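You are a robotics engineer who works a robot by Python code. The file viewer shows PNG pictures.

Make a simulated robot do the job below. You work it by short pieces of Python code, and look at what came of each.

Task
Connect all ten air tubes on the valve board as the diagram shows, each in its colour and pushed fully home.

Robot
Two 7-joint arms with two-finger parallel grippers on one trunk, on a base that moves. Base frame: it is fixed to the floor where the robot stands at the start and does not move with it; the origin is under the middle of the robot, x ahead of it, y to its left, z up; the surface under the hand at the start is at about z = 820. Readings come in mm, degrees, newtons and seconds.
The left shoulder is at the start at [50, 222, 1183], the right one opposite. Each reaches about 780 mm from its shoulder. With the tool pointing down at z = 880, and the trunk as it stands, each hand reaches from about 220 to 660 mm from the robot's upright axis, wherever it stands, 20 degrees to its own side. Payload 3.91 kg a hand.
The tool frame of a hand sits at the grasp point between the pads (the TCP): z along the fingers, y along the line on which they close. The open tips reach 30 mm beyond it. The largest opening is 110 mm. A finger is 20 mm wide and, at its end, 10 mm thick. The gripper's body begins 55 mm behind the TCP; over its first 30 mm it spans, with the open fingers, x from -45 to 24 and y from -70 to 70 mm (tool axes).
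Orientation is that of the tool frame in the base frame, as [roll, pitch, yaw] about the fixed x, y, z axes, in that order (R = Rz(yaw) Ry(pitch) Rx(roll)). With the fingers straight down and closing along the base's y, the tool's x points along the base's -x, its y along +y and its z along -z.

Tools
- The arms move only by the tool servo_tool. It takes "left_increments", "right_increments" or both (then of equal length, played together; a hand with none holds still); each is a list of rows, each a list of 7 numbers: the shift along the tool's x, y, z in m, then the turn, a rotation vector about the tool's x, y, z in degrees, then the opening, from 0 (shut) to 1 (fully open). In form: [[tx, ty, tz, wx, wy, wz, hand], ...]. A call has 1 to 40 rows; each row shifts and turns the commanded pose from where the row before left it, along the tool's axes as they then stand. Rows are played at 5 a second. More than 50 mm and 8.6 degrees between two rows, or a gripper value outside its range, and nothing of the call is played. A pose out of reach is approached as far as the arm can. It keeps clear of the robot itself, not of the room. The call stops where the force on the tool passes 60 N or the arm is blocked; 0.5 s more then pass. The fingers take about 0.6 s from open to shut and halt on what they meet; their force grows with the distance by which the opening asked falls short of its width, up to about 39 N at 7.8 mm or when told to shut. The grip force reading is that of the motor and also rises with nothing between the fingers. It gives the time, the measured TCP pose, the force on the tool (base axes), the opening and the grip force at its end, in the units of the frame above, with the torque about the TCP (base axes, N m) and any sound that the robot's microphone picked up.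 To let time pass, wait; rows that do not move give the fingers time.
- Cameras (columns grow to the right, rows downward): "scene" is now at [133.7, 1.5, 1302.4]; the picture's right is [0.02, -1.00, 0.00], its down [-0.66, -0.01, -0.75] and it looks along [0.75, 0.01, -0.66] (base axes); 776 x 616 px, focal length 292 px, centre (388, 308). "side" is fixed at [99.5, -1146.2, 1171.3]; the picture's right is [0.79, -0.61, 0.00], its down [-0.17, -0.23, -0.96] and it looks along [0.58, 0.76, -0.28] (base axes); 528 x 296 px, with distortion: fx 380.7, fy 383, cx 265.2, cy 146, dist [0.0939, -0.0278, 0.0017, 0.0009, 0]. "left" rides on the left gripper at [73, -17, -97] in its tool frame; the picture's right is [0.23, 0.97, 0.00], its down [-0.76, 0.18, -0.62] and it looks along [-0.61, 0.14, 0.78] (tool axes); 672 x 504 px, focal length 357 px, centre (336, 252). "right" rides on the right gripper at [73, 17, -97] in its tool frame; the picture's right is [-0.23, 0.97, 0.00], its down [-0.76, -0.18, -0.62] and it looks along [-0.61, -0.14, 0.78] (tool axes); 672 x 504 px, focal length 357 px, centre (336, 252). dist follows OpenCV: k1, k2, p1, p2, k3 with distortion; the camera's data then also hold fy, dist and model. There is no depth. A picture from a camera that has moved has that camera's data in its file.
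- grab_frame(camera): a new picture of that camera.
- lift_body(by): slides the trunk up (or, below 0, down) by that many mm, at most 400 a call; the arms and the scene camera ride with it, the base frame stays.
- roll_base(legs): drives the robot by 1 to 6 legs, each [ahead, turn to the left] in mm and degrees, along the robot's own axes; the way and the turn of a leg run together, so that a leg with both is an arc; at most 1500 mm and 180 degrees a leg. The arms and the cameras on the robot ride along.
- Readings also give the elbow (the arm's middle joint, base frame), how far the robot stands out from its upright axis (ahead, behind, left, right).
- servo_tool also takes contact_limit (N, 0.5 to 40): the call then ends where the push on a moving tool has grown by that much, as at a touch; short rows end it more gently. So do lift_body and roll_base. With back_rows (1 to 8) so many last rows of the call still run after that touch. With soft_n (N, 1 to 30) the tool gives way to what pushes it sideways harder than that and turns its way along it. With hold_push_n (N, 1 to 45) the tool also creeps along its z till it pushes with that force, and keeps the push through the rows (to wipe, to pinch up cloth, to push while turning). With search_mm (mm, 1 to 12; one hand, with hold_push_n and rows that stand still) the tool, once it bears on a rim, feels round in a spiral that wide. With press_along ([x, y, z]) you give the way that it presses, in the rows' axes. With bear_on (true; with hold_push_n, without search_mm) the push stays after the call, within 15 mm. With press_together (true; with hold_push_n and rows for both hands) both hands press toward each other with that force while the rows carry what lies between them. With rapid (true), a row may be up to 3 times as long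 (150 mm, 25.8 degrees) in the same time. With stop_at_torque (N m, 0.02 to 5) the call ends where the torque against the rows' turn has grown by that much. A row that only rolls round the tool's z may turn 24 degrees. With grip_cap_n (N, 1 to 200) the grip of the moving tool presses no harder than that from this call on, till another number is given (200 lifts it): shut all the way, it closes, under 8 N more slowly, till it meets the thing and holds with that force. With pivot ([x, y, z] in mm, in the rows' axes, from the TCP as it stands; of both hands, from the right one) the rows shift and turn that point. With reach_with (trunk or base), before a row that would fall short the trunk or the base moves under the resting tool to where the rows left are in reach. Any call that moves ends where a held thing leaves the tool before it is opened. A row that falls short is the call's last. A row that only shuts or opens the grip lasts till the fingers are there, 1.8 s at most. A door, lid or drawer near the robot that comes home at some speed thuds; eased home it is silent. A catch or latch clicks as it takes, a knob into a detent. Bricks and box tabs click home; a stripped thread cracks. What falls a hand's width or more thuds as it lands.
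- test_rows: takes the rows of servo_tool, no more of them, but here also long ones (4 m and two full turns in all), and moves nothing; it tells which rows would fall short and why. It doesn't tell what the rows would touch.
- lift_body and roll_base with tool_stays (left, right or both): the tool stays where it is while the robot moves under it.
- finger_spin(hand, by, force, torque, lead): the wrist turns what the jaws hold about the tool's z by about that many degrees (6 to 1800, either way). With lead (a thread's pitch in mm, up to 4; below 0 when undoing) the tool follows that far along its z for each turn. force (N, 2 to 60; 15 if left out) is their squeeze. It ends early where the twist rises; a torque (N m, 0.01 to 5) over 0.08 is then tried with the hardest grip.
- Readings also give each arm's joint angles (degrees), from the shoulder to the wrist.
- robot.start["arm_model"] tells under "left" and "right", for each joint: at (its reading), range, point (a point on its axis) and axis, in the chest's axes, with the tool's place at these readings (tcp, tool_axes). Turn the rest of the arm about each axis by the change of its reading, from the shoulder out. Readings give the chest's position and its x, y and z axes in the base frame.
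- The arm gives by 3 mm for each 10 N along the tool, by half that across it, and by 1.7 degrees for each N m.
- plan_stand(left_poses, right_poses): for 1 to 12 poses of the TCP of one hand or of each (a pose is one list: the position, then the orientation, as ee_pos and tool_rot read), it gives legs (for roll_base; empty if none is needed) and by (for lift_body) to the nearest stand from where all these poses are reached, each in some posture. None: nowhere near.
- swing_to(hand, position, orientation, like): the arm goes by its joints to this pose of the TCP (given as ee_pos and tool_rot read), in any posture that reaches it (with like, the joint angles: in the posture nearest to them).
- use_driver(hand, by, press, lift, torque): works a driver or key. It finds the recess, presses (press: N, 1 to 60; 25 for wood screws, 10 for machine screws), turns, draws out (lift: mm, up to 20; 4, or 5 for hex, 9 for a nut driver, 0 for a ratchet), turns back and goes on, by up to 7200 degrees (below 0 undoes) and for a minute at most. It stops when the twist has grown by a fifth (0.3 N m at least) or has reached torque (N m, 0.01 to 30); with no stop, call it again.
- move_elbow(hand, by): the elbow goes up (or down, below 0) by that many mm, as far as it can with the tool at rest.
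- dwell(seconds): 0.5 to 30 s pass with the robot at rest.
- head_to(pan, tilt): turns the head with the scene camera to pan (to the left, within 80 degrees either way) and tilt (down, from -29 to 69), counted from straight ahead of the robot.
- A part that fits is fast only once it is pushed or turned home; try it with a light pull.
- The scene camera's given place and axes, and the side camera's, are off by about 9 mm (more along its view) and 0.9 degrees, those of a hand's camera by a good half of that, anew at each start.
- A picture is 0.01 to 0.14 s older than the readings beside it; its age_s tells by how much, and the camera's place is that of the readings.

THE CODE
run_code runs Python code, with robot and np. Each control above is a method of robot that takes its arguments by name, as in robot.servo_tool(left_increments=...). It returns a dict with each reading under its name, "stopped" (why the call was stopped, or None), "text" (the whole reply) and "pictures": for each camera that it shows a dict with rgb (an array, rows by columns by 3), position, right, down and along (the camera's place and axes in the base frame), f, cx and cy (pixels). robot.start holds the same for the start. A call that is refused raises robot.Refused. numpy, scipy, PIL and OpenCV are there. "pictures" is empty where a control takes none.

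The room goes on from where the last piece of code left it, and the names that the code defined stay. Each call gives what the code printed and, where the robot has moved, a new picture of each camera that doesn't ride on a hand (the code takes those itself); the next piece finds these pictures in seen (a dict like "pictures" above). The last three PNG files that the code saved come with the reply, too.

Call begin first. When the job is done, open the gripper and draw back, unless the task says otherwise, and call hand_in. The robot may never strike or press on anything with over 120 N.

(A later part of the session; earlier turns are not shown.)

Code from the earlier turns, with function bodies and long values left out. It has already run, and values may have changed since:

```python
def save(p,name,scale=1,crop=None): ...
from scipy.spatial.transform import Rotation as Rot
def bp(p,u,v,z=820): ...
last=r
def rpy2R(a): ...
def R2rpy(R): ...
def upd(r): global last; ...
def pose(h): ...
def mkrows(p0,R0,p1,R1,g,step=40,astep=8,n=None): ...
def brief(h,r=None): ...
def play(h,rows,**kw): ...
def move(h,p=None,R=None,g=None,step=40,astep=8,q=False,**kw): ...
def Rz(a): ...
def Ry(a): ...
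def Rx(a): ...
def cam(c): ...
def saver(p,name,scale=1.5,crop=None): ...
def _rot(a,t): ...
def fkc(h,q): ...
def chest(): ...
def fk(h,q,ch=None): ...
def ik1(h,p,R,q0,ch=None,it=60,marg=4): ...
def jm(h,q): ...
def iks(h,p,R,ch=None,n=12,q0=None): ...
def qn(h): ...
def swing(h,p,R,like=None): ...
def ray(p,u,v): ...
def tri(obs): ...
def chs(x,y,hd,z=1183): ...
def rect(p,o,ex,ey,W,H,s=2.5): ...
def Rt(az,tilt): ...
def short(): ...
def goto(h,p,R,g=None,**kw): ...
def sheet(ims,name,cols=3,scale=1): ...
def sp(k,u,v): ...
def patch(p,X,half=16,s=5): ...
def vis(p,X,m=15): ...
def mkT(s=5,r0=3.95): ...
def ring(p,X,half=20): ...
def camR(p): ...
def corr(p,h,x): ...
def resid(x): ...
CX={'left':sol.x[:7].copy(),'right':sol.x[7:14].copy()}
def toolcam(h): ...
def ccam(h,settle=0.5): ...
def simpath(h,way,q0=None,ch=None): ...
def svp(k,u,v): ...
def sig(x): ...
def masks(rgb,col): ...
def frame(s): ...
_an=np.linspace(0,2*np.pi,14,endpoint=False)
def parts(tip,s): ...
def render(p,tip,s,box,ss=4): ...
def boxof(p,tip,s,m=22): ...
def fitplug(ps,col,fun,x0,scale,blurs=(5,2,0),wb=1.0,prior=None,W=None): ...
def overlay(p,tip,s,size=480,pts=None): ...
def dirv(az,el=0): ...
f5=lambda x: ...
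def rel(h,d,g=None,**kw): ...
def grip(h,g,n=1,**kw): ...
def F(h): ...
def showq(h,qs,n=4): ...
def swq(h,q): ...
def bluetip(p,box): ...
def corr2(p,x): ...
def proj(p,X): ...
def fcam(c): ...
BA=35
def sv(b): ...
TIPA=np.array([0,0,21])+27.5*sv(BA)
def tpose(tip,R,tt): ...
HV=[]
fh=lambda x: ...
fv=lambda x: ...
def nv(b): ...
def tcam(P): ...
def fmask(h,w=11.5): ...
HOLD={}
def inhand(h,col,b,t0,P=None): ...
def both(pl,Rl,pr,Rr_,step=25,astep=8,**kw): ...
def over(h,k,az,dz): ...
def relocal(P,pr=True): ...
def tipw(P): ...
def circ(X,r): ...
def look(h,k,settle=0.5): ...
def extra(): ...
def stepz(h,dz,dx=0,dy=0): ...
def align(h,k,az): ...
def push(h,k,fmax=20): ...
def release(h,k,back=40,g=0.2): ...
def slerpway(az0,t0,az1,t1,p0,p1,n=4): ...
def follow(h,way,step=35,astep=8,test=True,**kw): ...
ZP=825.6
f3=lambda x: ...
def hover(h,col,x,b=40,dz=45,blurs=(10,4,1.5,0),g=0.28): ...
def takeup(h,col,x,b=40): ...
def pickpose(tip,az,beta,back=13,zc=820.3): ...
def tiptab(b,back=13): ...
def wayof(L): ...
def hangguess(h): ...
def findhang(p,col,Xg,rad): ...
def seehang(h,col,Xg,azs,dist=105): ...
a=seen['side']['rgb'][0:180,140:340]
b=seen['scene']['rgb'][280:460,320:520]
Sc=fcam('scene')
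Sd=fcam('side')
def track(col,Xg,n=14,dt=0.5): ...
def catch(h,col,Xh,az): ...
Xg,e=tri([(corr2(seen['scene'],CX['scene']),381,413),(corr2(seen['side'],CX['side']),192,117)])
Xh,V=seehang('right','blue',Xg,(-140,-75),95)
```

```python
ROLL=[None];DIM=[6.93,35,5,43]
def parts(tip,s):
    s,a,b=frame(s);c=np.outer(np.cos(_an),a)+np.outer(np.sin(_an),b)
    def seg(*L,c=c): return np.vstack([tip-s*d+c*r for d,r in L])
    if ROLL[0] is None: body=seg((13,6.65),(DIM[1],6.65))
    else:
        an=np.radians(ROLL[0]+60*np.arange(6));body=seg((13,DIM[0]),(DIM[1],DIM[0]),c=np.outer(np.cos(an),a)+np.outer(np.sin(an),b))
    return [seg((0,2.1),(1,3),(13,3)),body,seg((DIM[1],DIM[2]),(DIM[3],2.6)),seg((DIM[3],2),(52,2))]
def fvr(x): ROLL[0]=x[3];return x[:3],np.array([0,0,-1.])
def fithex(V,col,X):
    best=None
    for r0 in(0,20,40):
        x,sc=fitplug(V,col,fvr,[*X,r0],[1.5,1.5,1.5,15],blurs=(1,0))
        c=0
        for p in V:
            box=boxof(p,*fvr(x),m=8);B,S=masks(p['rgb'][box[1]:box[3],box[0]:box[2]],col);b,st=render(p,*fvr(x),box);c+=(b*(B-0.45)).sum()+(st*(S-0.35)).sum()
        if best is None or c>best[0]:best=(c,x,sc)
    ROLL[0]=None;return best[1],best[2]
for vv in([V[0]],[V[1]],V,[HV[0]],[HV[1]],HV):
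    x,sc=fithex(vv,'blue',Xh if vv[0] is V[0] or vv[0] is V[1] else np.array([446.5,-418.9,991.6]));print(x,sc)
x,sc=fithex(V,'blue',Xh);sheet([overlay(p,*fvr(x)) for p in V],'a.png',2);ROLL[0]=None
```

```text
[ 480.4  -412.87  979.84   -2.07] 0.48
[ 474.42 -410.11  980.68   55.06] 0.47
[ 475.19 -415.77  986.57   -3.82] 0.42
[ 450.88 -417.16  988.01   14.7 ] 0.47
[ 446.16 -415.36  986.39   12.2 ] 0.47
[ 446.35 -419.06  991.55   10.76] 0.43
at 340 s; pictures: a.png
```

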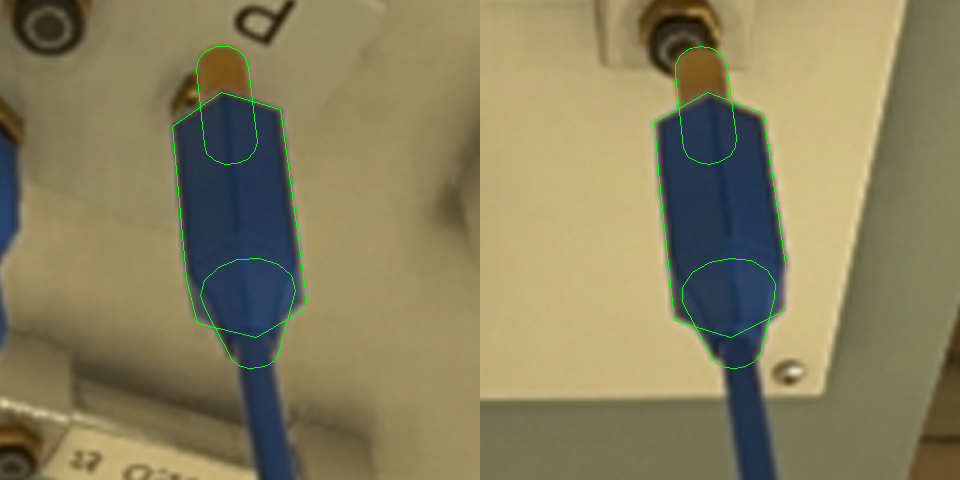

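```python
OTH={'left':'right','right':'left'}
def shifted(P,d):
    q=dict(P);q['position']=P['position']+d;q['tp']=P['tp']+d;return q
def catch(h,col,Xh,az,daz):
    o=OTH[h];V=[];O=[]
    R=Rt(az+daz,BA);goto(h,tpose(Xh,R,TIPA)+dirv(az+daz)*25+[0,0,8],R,g=0.55)
    goto(h,tpose(Xh,R,TIPA)+dirv(az+daz)*6,R,step=10);V.append(ccam(h,0.8));O.append(pose(o)[0])
    R=Rt(az,BA);goto(h,tpose(Xh,R,TIPA)+dirv(az)*3,R,step=10,astep=6);V.append(ccam(h,0.8));O.append(pose(o)[0])
    V[0]=shifted(V[0],(O[1]-O[0])*0.7);P=V[1]
    x,sc=fitplug(V,col,fv,Xh,[2,2,2],blurs=(5,2,0));tt=P['tR'].T@(x-P['tp']);print('in fingers',tt,sc,'sway',O[1]-O[0])
    ims=[overlay(p,*fv(x)) for p in V]
    d=P['tR']@(tt-TIPA)
    if sc<0.25 or np.linalg.norm(d)>14: print('NOT GRIPPED');return ims
    rel(h,d);grip(h,0.25);upd(robot.dwell(seconds=0.5));grip(h,0.15);grip(h,0);brief(h)
    return ims+[inhand(h,col,BA,TIPA)]
ims=catch('right','blue',Xh,-90,-50);sheet(ims,'a.png',3)
```

```text
in fingers [13.52  2.84 47.05] 0.45 sway [0. 0. 0.]
right t 350.1 pos [471.5, -425.6, 1029.5] rot [179.9, 35.1, -90.5] F [0.2, 0.6, 0.2] w 10.9 gf 39.0 
right inhand [-0.15  1.07] 0.18 tip [15.69  1.07 43.41]
at 350 s; pictures: scene, side, a.png
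```

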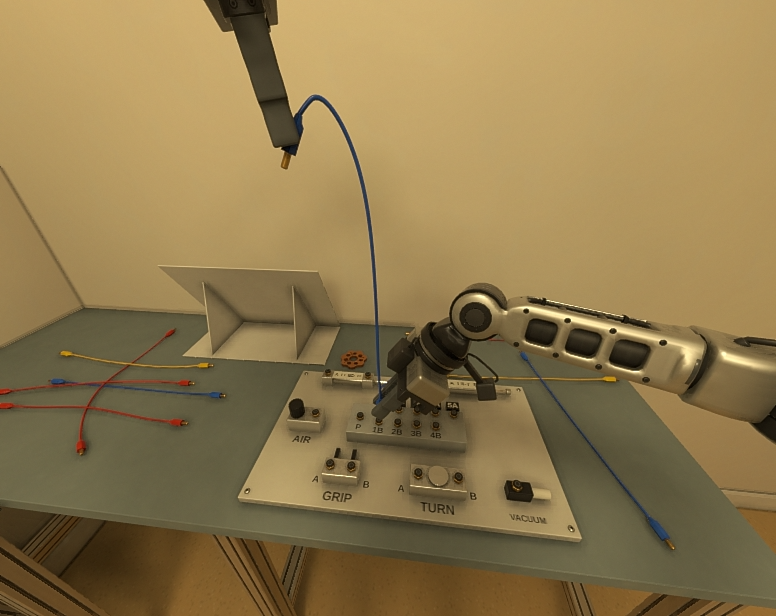

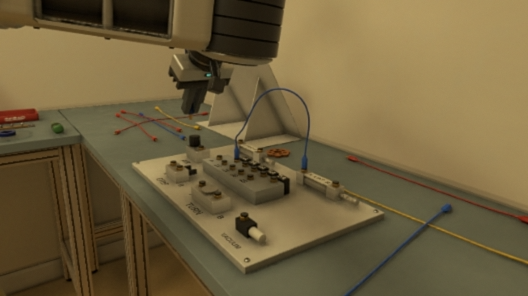

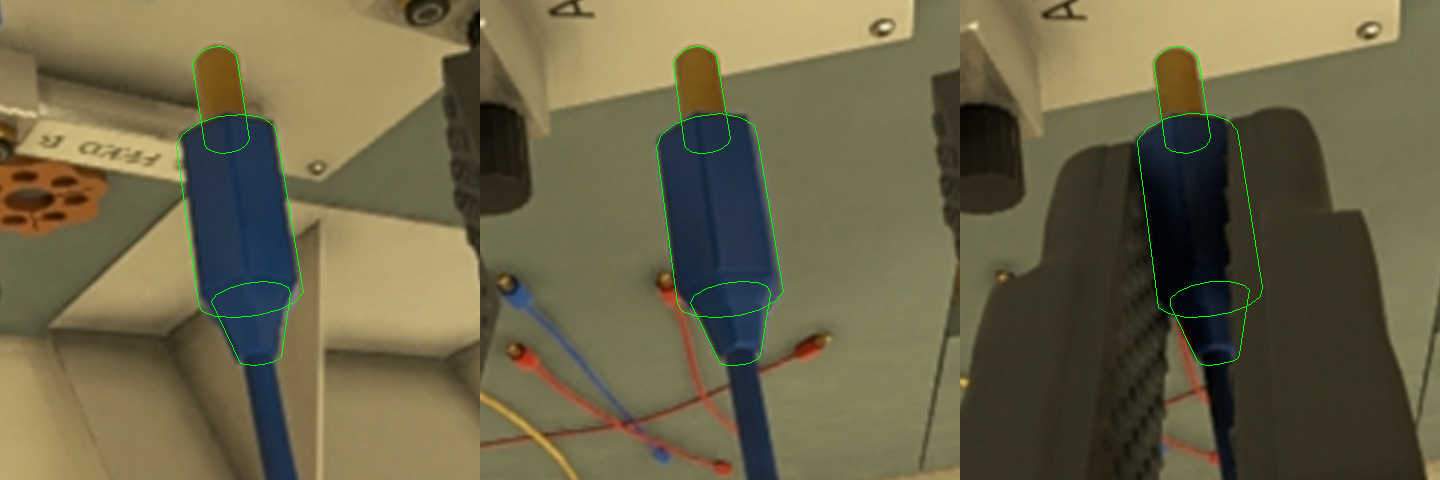

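```python
both([450,-300,1180],Rt(115,30),[450,-490,1120],Rt(-120,35))
upd(robot.lift_body(by=-70,tool_stays='both'));r=upd(robot.roll_base(legs=[[40,0]]));print(r['robot x, y, heading'],r['chest position'])
print(simpath('left',[over('left','FA',120,150),over('left','FA',120,-30)]),simpath('right',[over('right','3A',-150,100),over('right','3A',-150,-30)]))
pl,Rl=over('left','FA',120,150)
both(pl+[-40,-30,0],Rl,*over('right','3A',-150,90))
goto('right',*over('right','3A',-150,35),step=12)
im=align('right','3A',-150);save(im,'a.png',1.2);save(HOLD['right']['P'],'b.png',1.5)
```

```text
[80.5, -437.4, -2.2] [79.8, -436.6, 1156.2]
(array([ 71.89,  41.1 , -81.01,  65.15, 102.36, -53.82, -43.29]), np.float64(37.2), np.float64(0.0)) (array([ 75.65,  30.46, -93.63, 102.25,  48.9 , -57.25,  50.63]), np.float64(28.9), np.float64(0.0))
reloc ['P', '2A', '3A', '4A', '5A', '1B', '2B', '3B', 'FB'] [-0.1  -0.57 -0.63]
right 3A tip-port [-1.57 -1.28 15.14] axis [-0.  0. -1.] F [1.1 0.4 0. ]
reloc ['P', '2A', '3A', '4A', '5A', '1B', '2B', '3B', '4B'] [ 0.09 -0.64 -0.1 ]
right 3A tip-port [-0.01 -0.26  3.99] axis [ 0.    0.01 -1.  ] F [ 0.   0.7 -0.7]
at 362 s; pictures: scene, side, a.png, b.png
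```

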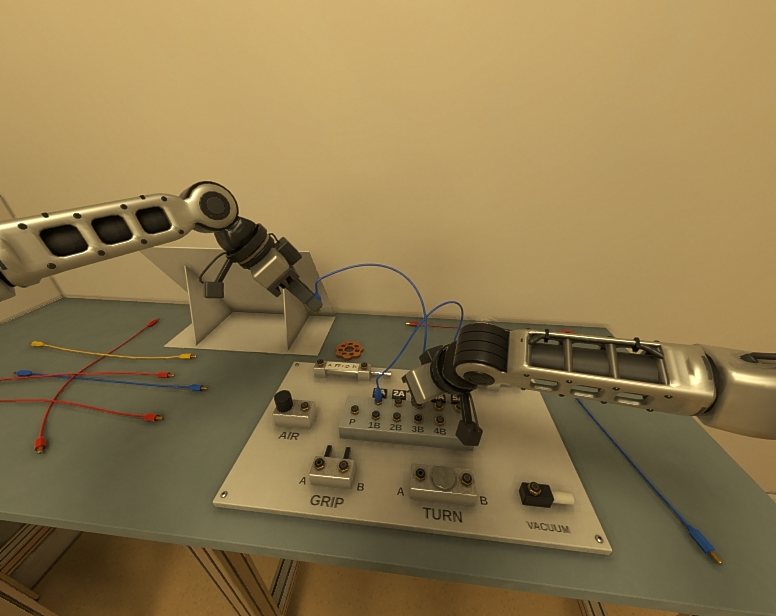

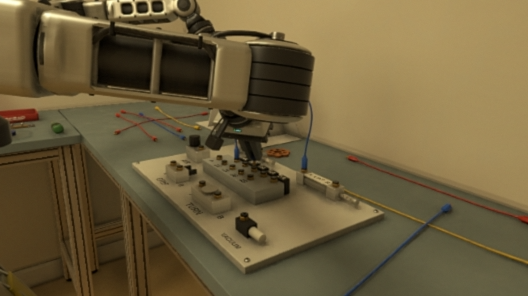

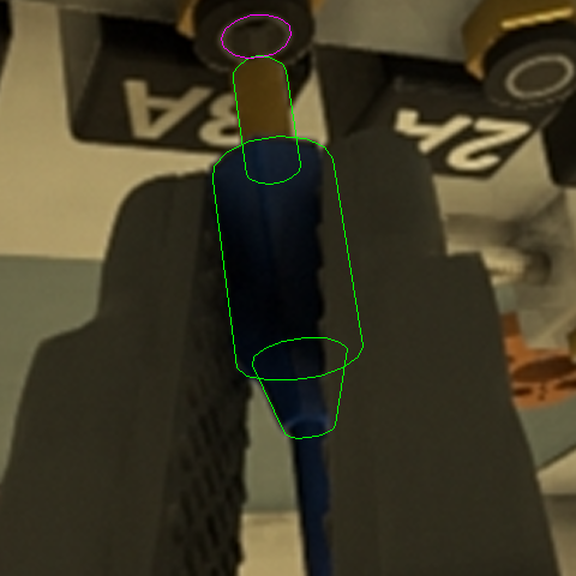

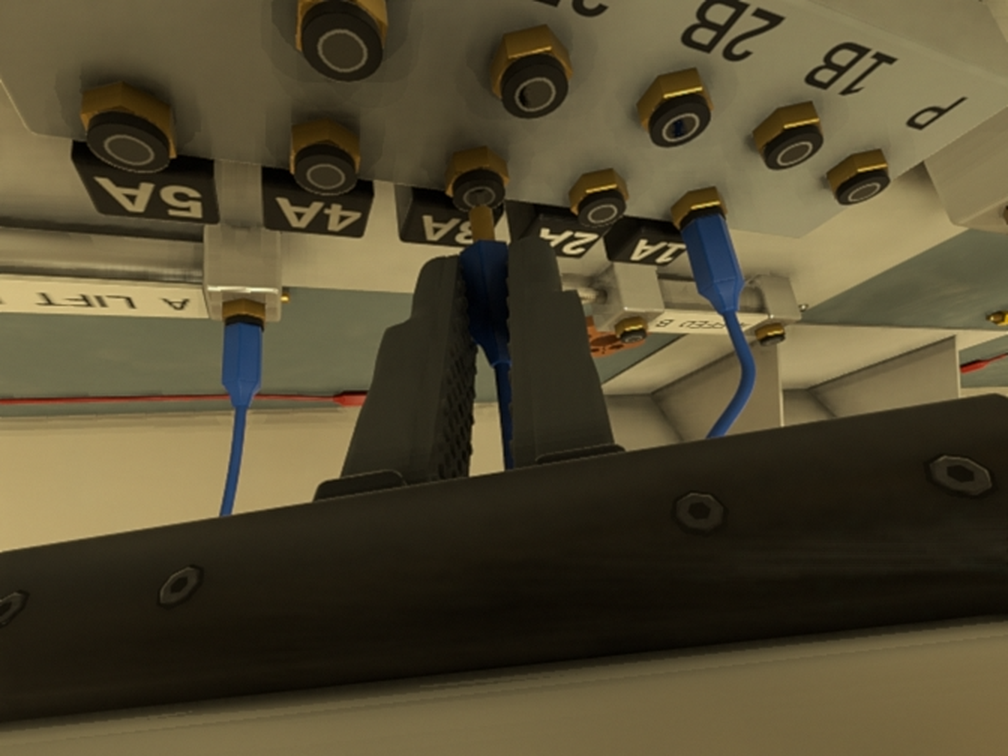

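```python
def seat(h,k,**kw):
    snap,d,im=push(h,k)
    if snap and d[2]<-10: return True,[im,release(h,k,**kw)]
    print('NOT SEATED');return False,[im]
ok,ims=seat('right','3A');sheet(ims,'a.png',2,1.2)
if ok:
    rel('right',[-50,-50,50]);goto('right',[480,-720,1100],Rt(-115,25))
    goto('left',*over('left','FA',120,50),step=12);im=align('left','FA',120);save(im,'b.png',1.2)
```

```text
1/1.1:-0(0) | -1/-1.6:1(0) | -3/-3.4:2(3) | -5/-3.6:3(3) | -7/-5.4:2(2) | -9/-6.3:5(3) | -11/-7.4:6(4) | -13/-8.1:8(4) | -15/-9.4:10(5) | -17/-12.5:9(5) | -19/-12.5:10(5) heard: snap | -21/-12.6:13(5) | -23/-12.6:17(4) | -25/-12.6:20(5)
reloc ['P', '2A', '4A', '5A', '1B', '2B', '4B'] [-0.48 -0.25  0.52]
right 3A tip-port [ -0.42  -0.08 -12.4 ] axis [ 0.01  0.   -1.  ] F [-3.9 -3.4 20.5]
pull [4.5, 3.0, 2.5, 0.5, -2.8] rose 0.2 []
right t 379.3 pos [560.5, -497.9, 938.3] rot [-179.9, 34.8, -149.9] F [-0.8, 0.2, -0.1] w 21.8 gf 0.1 
reloc ['P', '2A', '4A', '5A', '1B', '2B', '3B', '4B', 'FB'] [-0.55 -1.09  0.1 ]
reloc ['FA', 'FB'] [-0.33  0.85 -0.18]
left FA tip-port [ 0.14  2.05 15.15] axis [-0.  0. -1.] F [-0.4 -0.5 -0.6]
reloc ['FA', 'FB'] [-0.18  0.94 -0.14]
left FA tip-port [ 0.41 -0.38  3.66] axis [-0.  0. -1.] F [-0.3 -0.4 -0.3]
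at 389 s; pictures: scene, side, a.png, b.png
```

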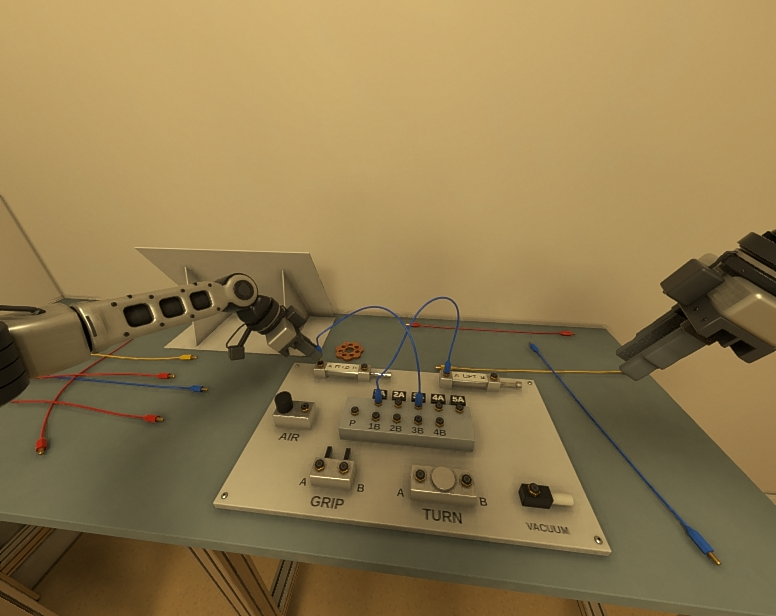

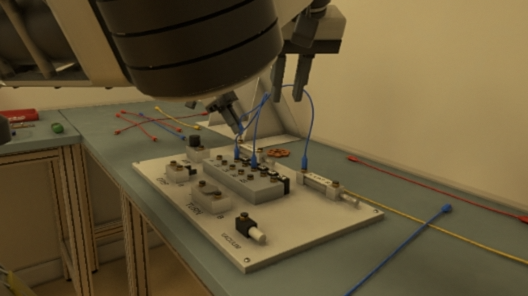

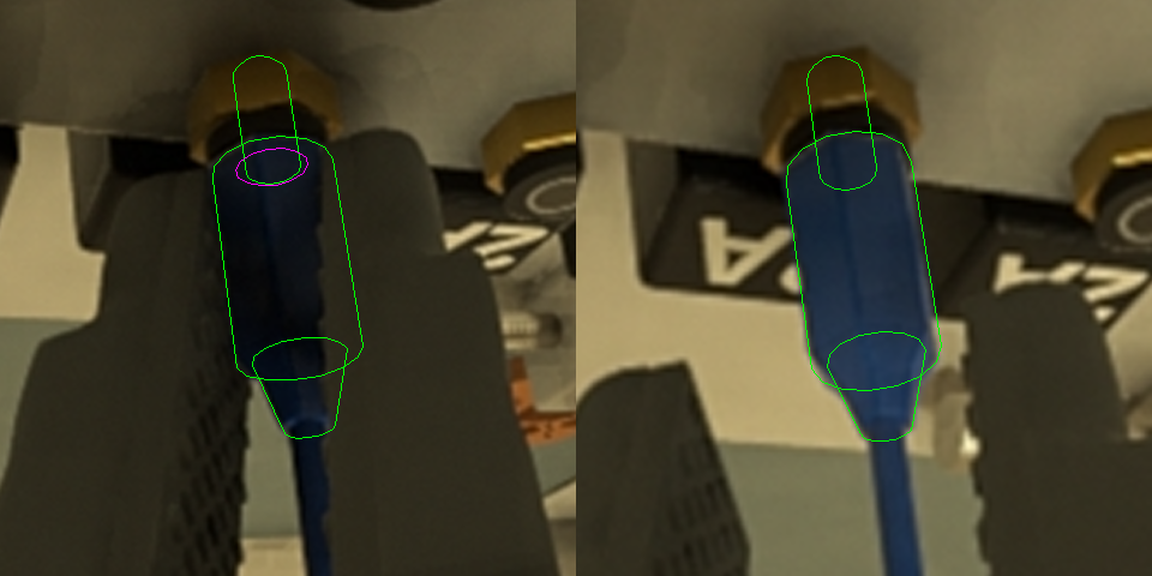

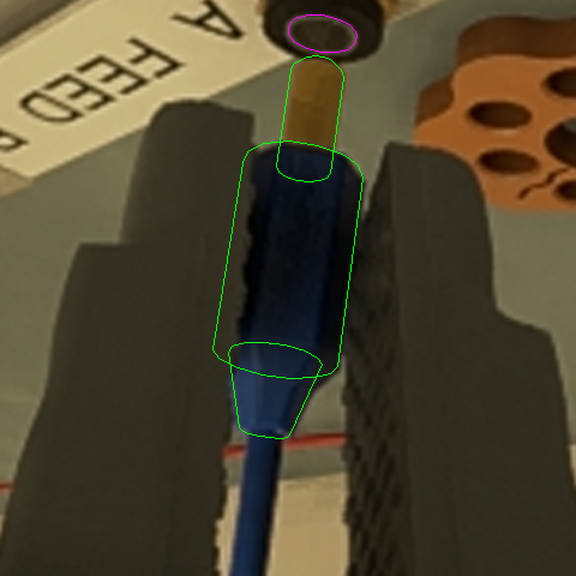

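```python
ok,ims=seat('left','FA');sheet(ims,'a.png',2,1.2)
if ok:
    rel('left',[-50,50,50]);goto('left',[480,-180,1080],Rt(140,25));upd(robot.head_to(pan=35,tilt=42))
```

```text
1/1.1:-0(1) | -1/-1.1:0(1) | -3/-1.8:0(1) | -5/-3.9:2(2) | -7/-4.8:4(2) | -9/-5.9:4(3) | -11/-7.1:6(2) | -13/-9.2:9(2) | -15/-9.9:9(1) | -17/-9.6:13(1) | -19/-12.7:10(2) heard: snap | -21/-12.7:11(1) | -23/-12.7:14(1) | -25/-12.8:17(1) | -27/-12.8:20(2) | -29/-12.9:23(3)
reloc [] [0. 0. 0.]
left FA tip-port [  0.54  -1.87 -13.94] axis [ 0.02 -0.02 -1.  ] F [-2.6  0.8 22.8]
pull [7.9, 6.3, 5.1, 3.7, 2.8, -0.7, -2.9] rose 0.4 []
left t 410.2 pos [677.8, -227.3, 934.7] rot [179.8, 34.9, 119.6] F [1.7, 0.8, 0.1] w 22.2 gf 0.0 
reloc ['FB'] [ 0.24  0.45 -1.04]
at 415 s; pictures: scene, side, a.png
```

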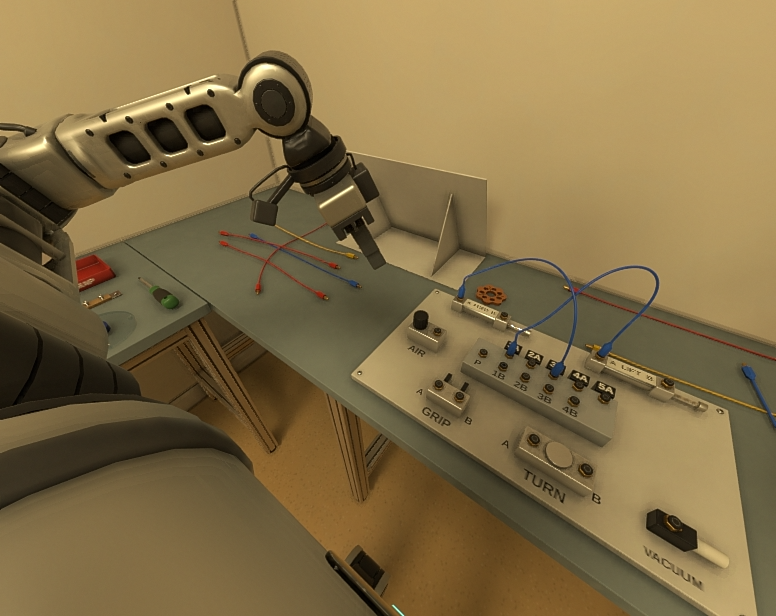

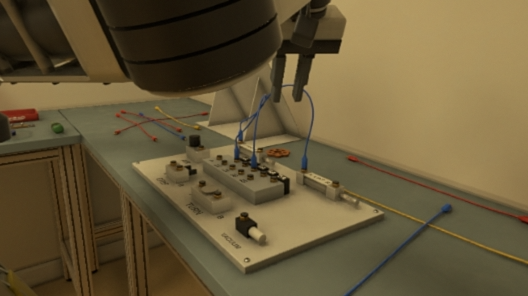

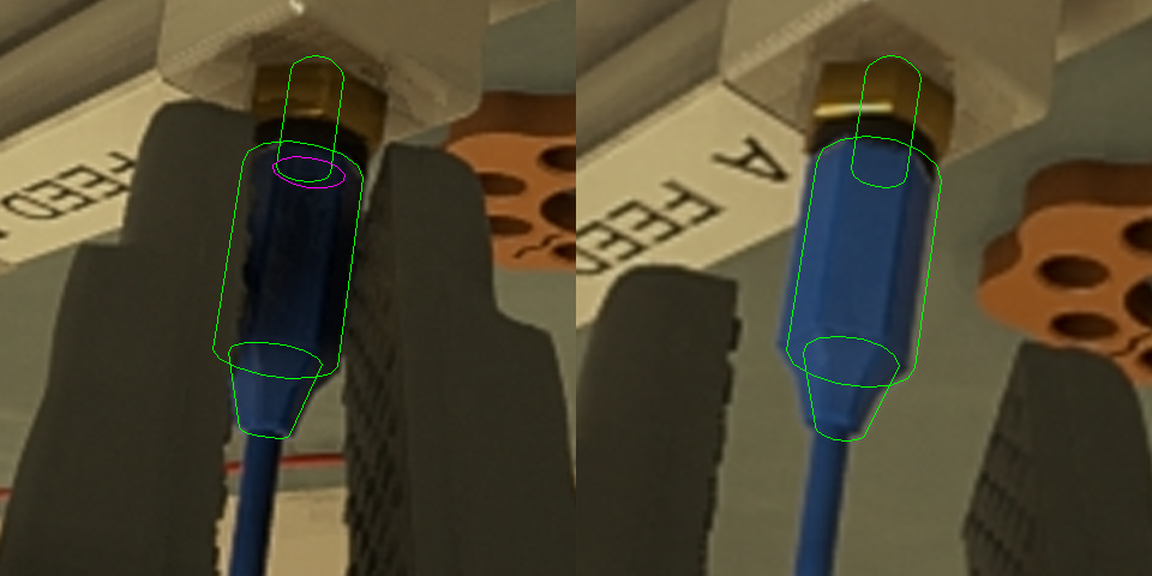

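```python
def basep():
    c,C=chest();return c[0],c[1],np.degrees(np.arctan2(C[1,0],C[0,0]))
def inbase(p):
    c,C=chest();return np.r_[(c+C@[p[0],p[1],0])[:2],p[2]]
def wrap(a): return (a+180)%360-180
def drive(x,y,hd):
    bx,by,h0=basep();d=np.array([x-bx,y-by]);L=np.linalg.norm(d);a=np.degrees(np.arctan2(d[1],d[0]))
    if L<8: legs=[[0,wrap(hd-h0)]]
    else:
        if not(-45<a<135): a=wrap(a+180);L=-L
        legs=[[0,wrap(a-h0)],[L,0],[0,wrap(hd-a)]]
    legs=[[float(u),float(v)] for u,v in legs if abs(u)>3 or abs(v)>0.5]
    r=upd(robot.roll_base(legs=legs));print('base',np.round(basep(),1),r['stopped'])
def trunk(z,**kw):
    d=z-last['chest position'][2]
    if abs(d)>8: upd(robot.lift_body(by=float(d),**kw))
def park(z=1180):
    hd=basep()[2];both(inbase([370,230,z]),Rt(hd+135,15),inbase([370,-230,z]),Rt(hd-135,15))
park(1150);trunk(1210);print(qn('left'),qn('right'))
drive(95,-140,-2);upd(robot.head_to(pan=15,tilt=45))
```

```text
[114.1  64.7 -80.3 117.5 111.4 -97.1  12.5] [112.4  64.1 -78.  117.3 111.1 -98.3  13.3]
base [  94.9 -144.    -2. ] None
at 428 s; pictures: scene, side
```

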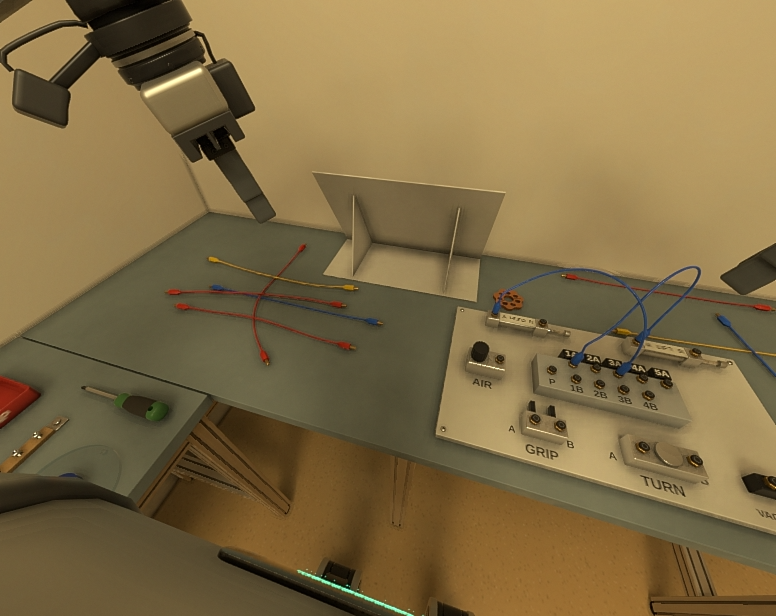

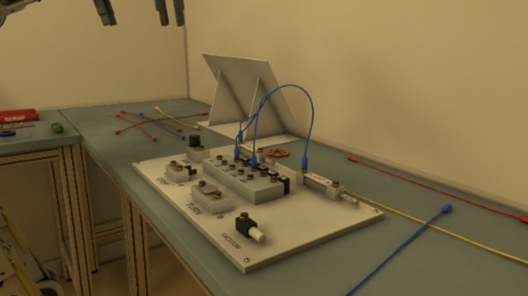

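```python
Sc=corr2(seen['scene'],CX['scene'])
for n,(u,v) in dict(t7=(268,365),t7b=(263,351),t3=(356,348),t3b=(338,345),t4=(383,323),t5=(347,305),t6=(359,289)).items(): print(n,bp(Sc,u,v,ZP))
trunk(1140)
goto('left',[560,230,1030],Rt(170,0),g=1);P=ccam('left');saver(P,'a.png',2)
```

```text
t7 [480.69 178.86 825.6 ]
t7b [510.31 207.52 825.6 ]
t3 [564.15  16.44 825.6 ]
t3b [562.81  57.09 825.6 ]
t4 [648.19 -22.55 825.6 ]
t5 [685.76  78.99 825.6 ]
t6 [750.19  68.09 825.6 ]
at 432 s; pictures: scene, side, a.png
```

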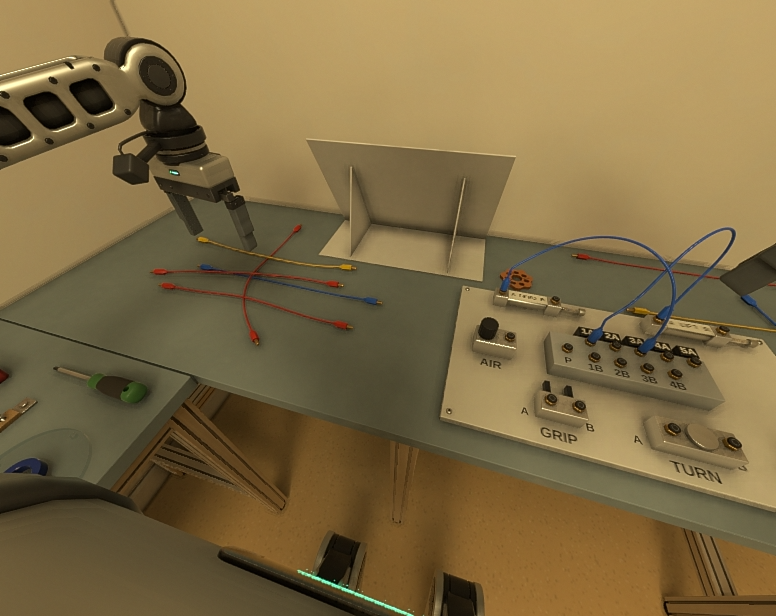

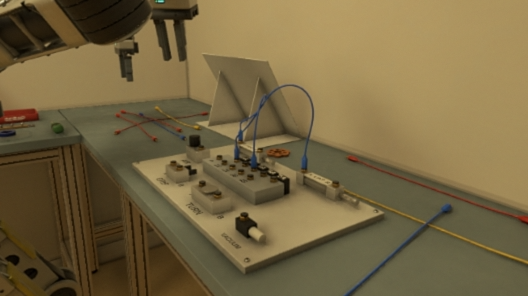

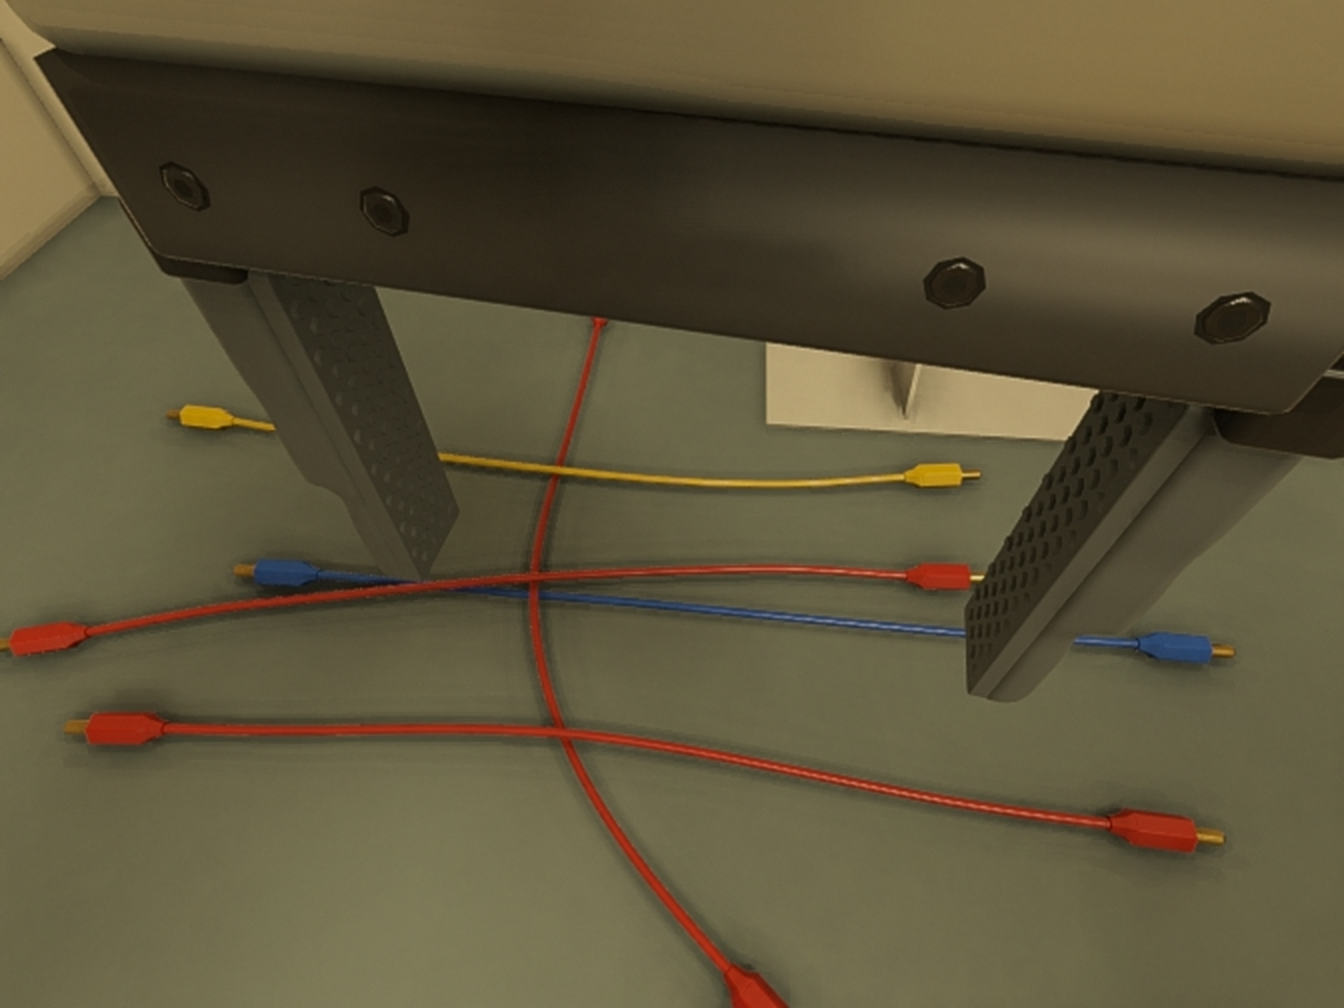

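```python
x=np.array([564,14,-92.]);p,R=pickpose([x[0],x[1],0],x[2],35)
way=slerpway(170,0,268,-55,pose('left')[0],p+[0,0,110],3)
print(simpath('left',way+[(p,R)]))
if follow('left',way):
    x,P=hover('left','red',x,35);im0=overlay(P,*f3(x))
    im=takeup('left','red',x,35);sheet([im0,im],'a.png',2);print(qn('left'))
```

```text
(array([ 55.97,  56.35, -74.85,  78.53, 133.19, -62.61,  87.94]), np.float64(10.4), np.float64(0.0))
plug [566.03  18.69 -94.7 ] 0.51
plug [567.6   18.05 -94.6 ] 0.49
touch True [567.56  43.35 819.53]
left t 441.6 pos [567.1, 64.0, 845.2] rot [179.9, -55.3, -94.4] F [0.9, 0.4, 0.6] w 12.4 gf 38.8 
left inhand [ 1.44 -0.83] 0.18 tip [10.25 -0.83 49.33]
[ 69.3  57.3 -90.2  77.9 142.5 -63.4  83.9]
at 443 s; pictures: scene, side, a.png
```

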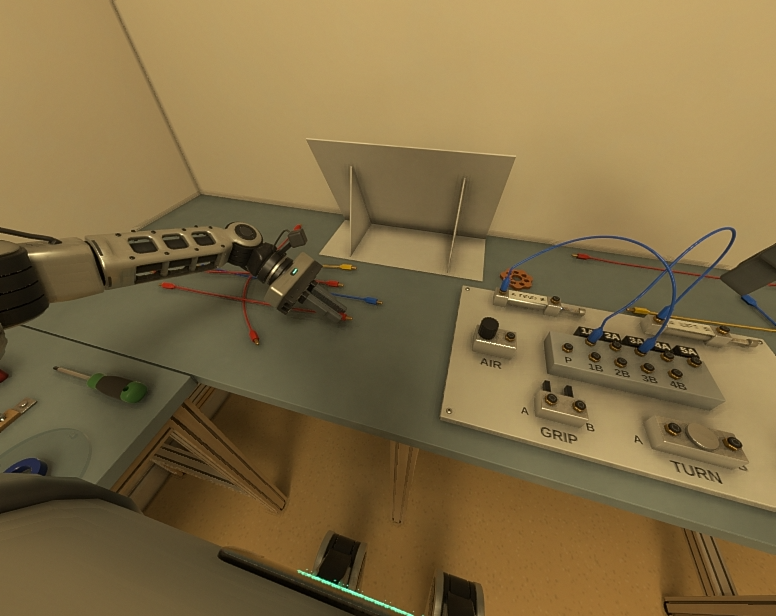

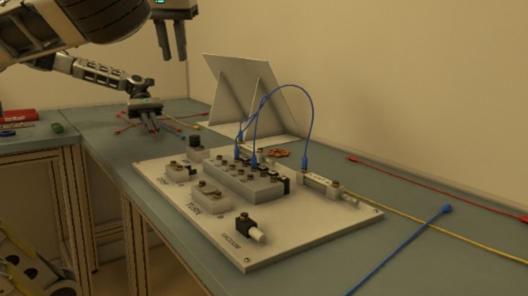

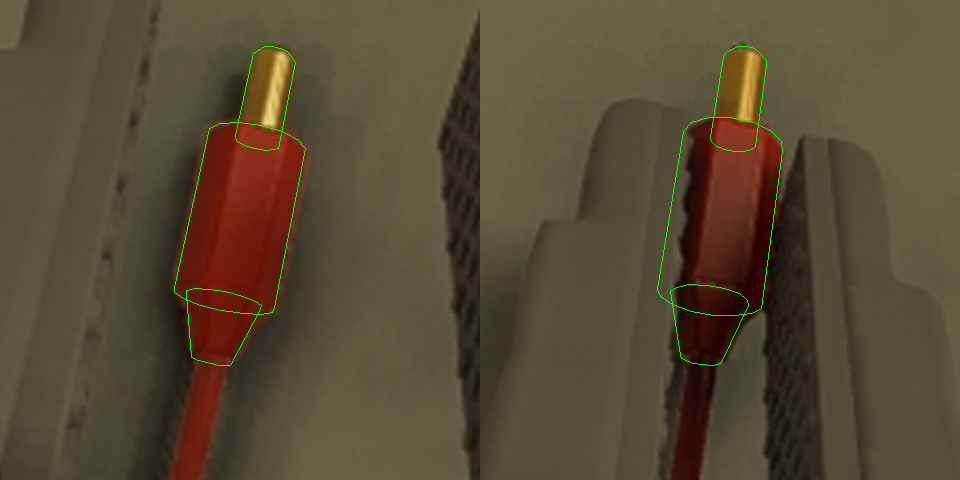

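```python
def Rflop(az,phi,lean=25,b=35): return Rot.from_rotvec(np.radians(lean)*dirv(phi+90)).as_matrix()@Rt(az,b)
def hangguess(h,phi): 
    p,R=pose(h);return p+R@HOLD[h]['tip']+dirv(phi)*80+[0,0,-355]
p,R=pose('left')
print(follow('left',[(p+[-10,60,150],R),(np.array([520,170,1220]),R)],step=18))
trunk(1225);p=pose('left')[0];print(p,qn('left'))
way=wayof([(p,266,-55),([520,110,1310],262,-10),([500,50,1320],215,10),([500,0,1350],160,15)])+[(np.array([510,-60,1380]),Rflop(130,-115))]
print(simpath('left',way))
print(follow('left',way,step=30,astep=6));print(qn('left'))
upd(robot.head_to(pan=0,tilt=30));upd(robot.dwell(seconds=10))
```

```text
True
[ 522.8  169.3 1302.8] [ 107.9   67.6  -77.4   73.4  146.  -104.   117. ]
(array([136.71,  31.72, -84.95,  95.13, 105.94, -96.87,  12.07]), np.float64(1.0), np.float64(0.0))
True
[138.8  31.9 -87.5  95.2 107.4 -95.2  11.4]
at 468 s; pictures: scene, side
```

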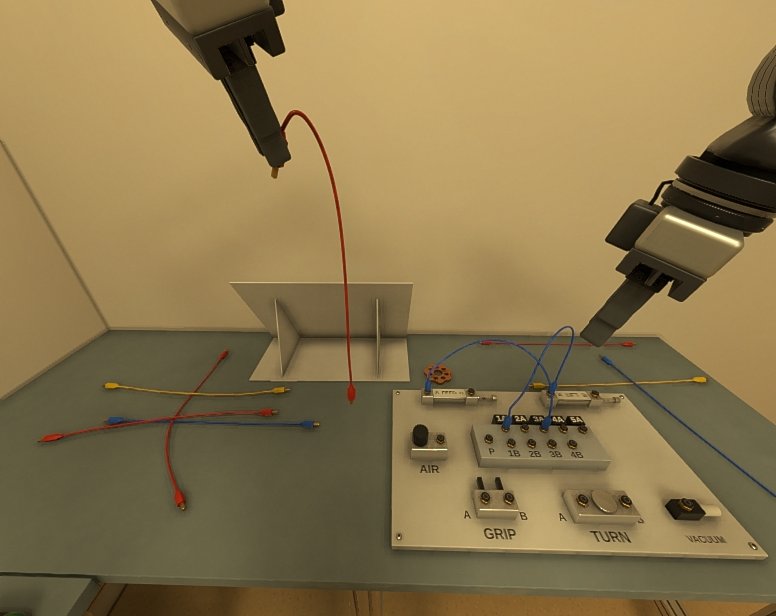

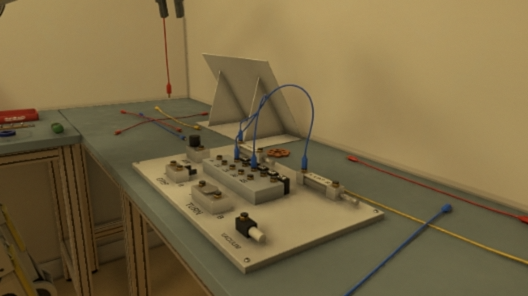

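```python
def waitstill(col,Xg,rad=50):
    prev=None
    for i in range(14):
        upd(robot.dwell(seconds=0.9));a=fcam('scene');u,v,d=findhang(a,col,Xg,rad)
        if prev is not None and abs(u-prev[0])+abs(v-prev[1])<=1:
            n+=1
            if n>=2:break
        else:n=0
        prev=(u,v)
    b=fcam('side');u2,v2,_=findhang(b,col,Xg,20)
    X,e=tri([(a,u,v),(b,u2,v2)]);X-=[0,0,25];print('still after',i,X,e,'px',u,v,u2,v2);return X
Xg=hangguess('left',-115);print(Xg,proj(fcam('scene'),Xg))
Xg=waitstill('red',np.array([540,-100,985.]));print(Xg-(pose('left')[0]+pose('left')[1]@HOLD['left']['tip']))
```

```text
[ 494.81 -129.45  978.25] [362.38 439.24]
still after 2 [ 560.13 -109.67  986.78] [2.0, 2.0] px 351 392 169 88
[  31.51  -52.73 -346.47]
at 471 s; pictures: scene, side
```

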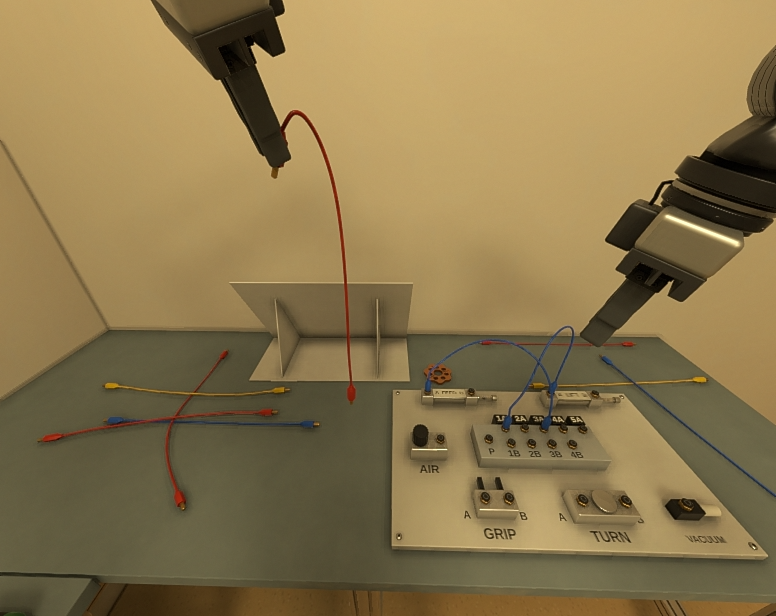

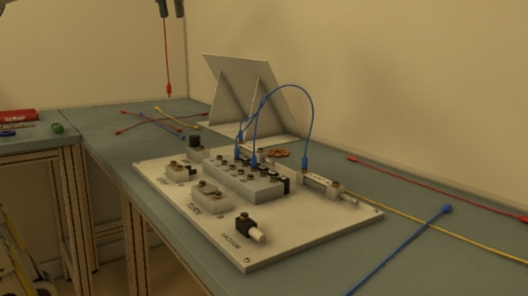

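```python
def docatch(h,col,Xg,az,daz):
    R=Rt(az+daz,25);goto(h,tpose(Xg,R,[14,0,120])+dirv(az+daz)*50,R,g=0.8)
    Xh,V=seehang(h,col,Xg,(az+daz,az),95)
    x,sc=fithex(V,col,Xh);c=-90-x[3];az2=az+((c-az+30)%60-30);print('corner az',c,'->',az2,sc)
    az2=az+np.clip(az2-az,-15,15)
    return catch(h,col,Xh,az2,daz)+[overlay(p,*fv(Xh)) for p in V]
ims=docatch('right','red',Xg,-80,-50);sheet(ims,'a.png',3)
```

```text
rough [ 561.55 -108.51  986.59] [0.2, 0.2] guess [ 560.13 -109.67  986.78]
hang [ 561.55 -108.17  982.96] 0.4
corner az -148.136675881139 -> -88.13667588113901 0.42
in fingers [14.5   0.01 45.77] 0.41 sway [0. 0. 0.]
right t 486.3 pos [562.0, -121.1, 1026.7] rot [179.8, 35.0, -88.1] F [-0.1, -0.4, -0.4] w 10.9 gf 38.7 
right inhand [0.3  1.06] 0.19 tip [15.94  1.06 43.77]
at 486 s; pictures: scene, side, a.png
```

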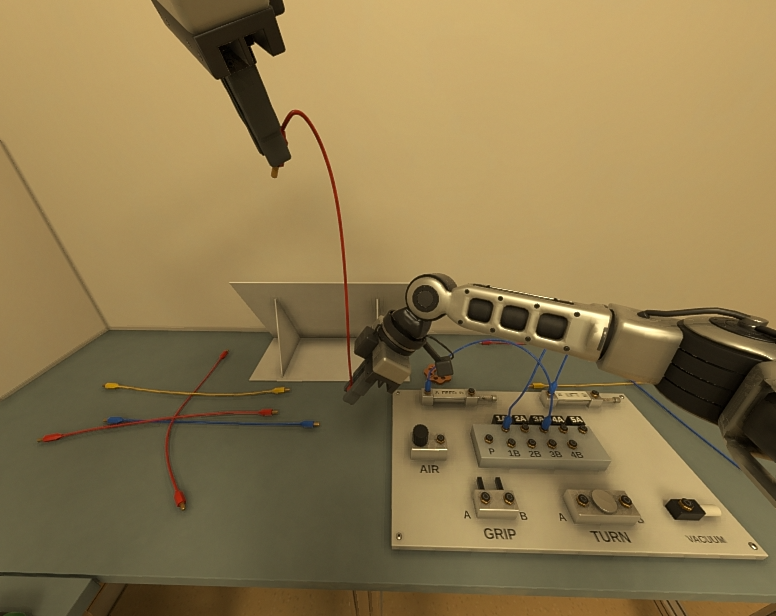

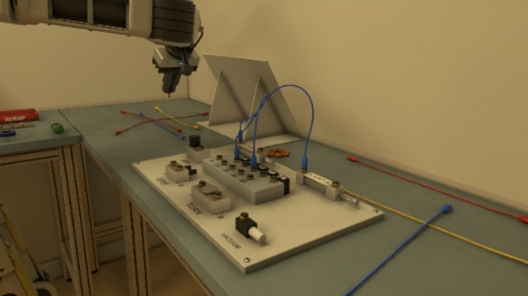

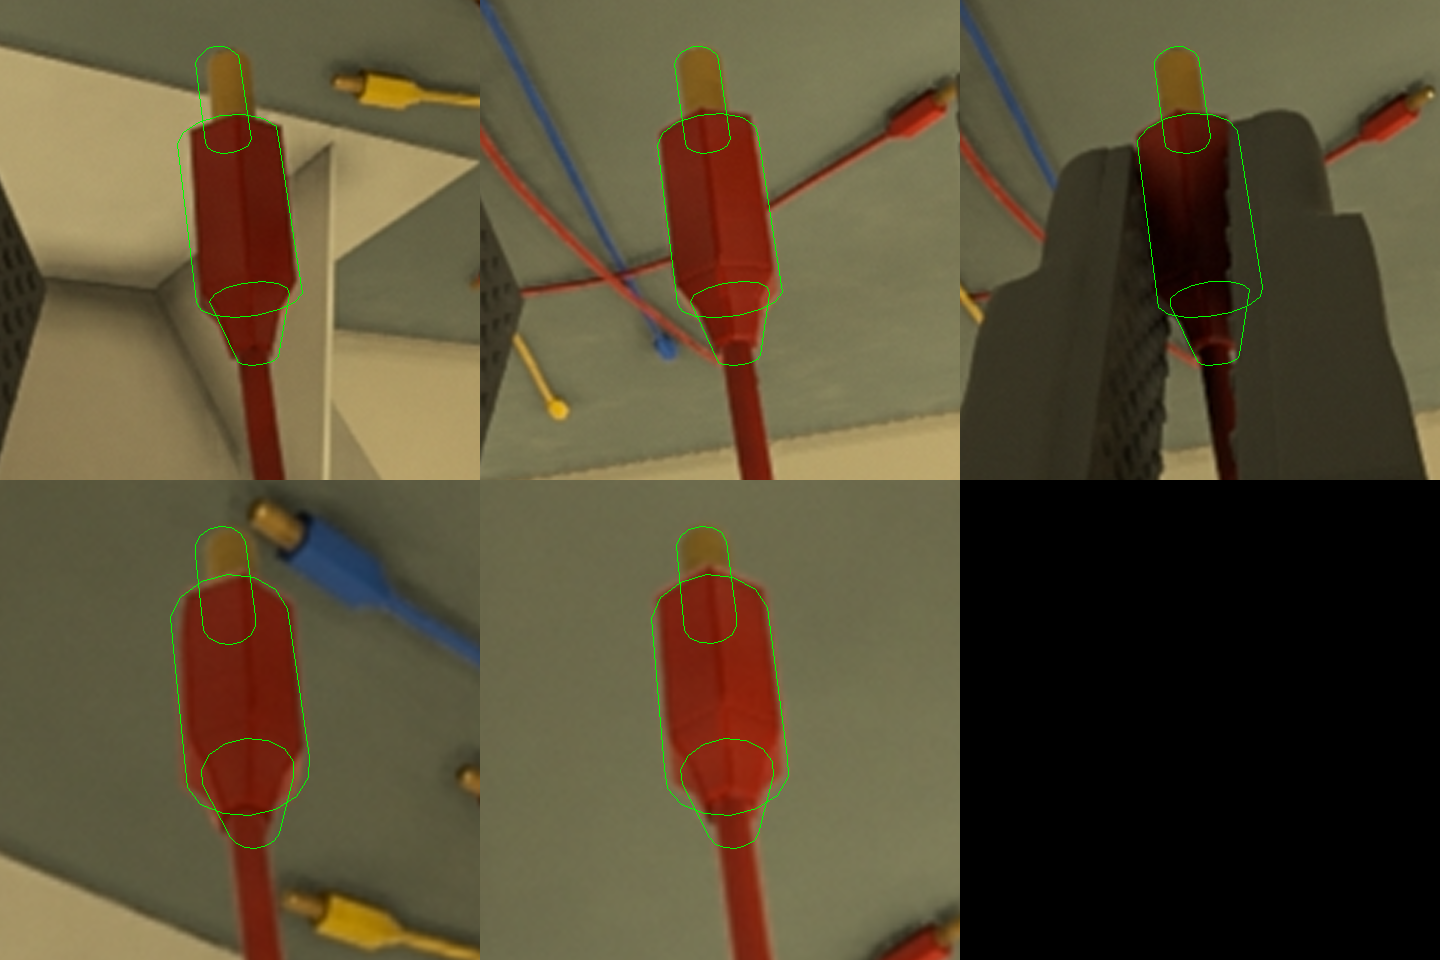

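```python
def catch(h,col,Xh,az,daz):
    global CV
    V=[]
    R=Rt(az+daz,BA);goto(h,tpose(Xh,R,TIPA)+dirv(az+daz)*25+[0,0,8],R,g=0.55)
    goto(h,tpose(Xh,R,TIPA)+dirv(az+daz)*6,R,step=10);V.append(ccam(h,0.8))
    R=Rt(az,BA);goto(h,tpose(Xh,R,TIPA)+dirv(az)*3,R,step=10,astep=6);V.append(ccam(h,0.8));P=V[1];CV=V
    x,sc=fitplug(V,col,fv,Xh,[2,2,2],blurs=(5,2));x,sc=fitplug(V,col,fh,[*x,0,0],[1,1,1,3,3],blurs=(1.5,0,0))
    tip,s=fh(x);st=P['tR'].T@s;b=np.degrees(np.arctan2(st[0],st[2]));tt=P['tR'].T@(tip-P['tp']);print('in fingers',tt,'beta',round(b,1),'side',round(np.degrees(st[1]),1),sc)
    ims=[overlay(p,tip,s) for p in V];b=float(np.clip(b,28,42));t0=np.array([0,0,21])+27.5*sv(b)
    d=P['tR']@(tt-20*st-(t0-20*sv(b)))
    if sc<0.25 or np.linalg.norm(d)>14: print('NOT GRIPPED');return ims
    rel(h,d);grip(h,0.25);upd(robot.dwell(seconds=0.5));grip(h,0.15);grip(h,0);brief(h)
    return ims+[inhand(h,col,b,t0)]
im=inhand('right','red',32.5,TIPA-1.2*nv(35))
def carry(z=1210):
    hd=basep()[2];both(inbase([390,100,z]),Rt(hd+125,35),inbase([390,-100,z]),Rt(hd-125,35))
both([510,-30,1280],Rt(125,30),[530,-170,1130],Rt(-100,35));carry();print(qn('left'),qn('right'))
drive(85,-436,-2.5)
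```

```text
right inhand [0.66 0.95] 0.19 tip [15.15  0.95 44.77]
[115.5  53.9 -88.3 122.8 104.7 -66.7  17.7] [106.8  53.5 -78.  123.2 101.7 -71.8  19.1]
base [  84.8 -435.2   -2.2] None
at 500 s; pictures: scene, side
```

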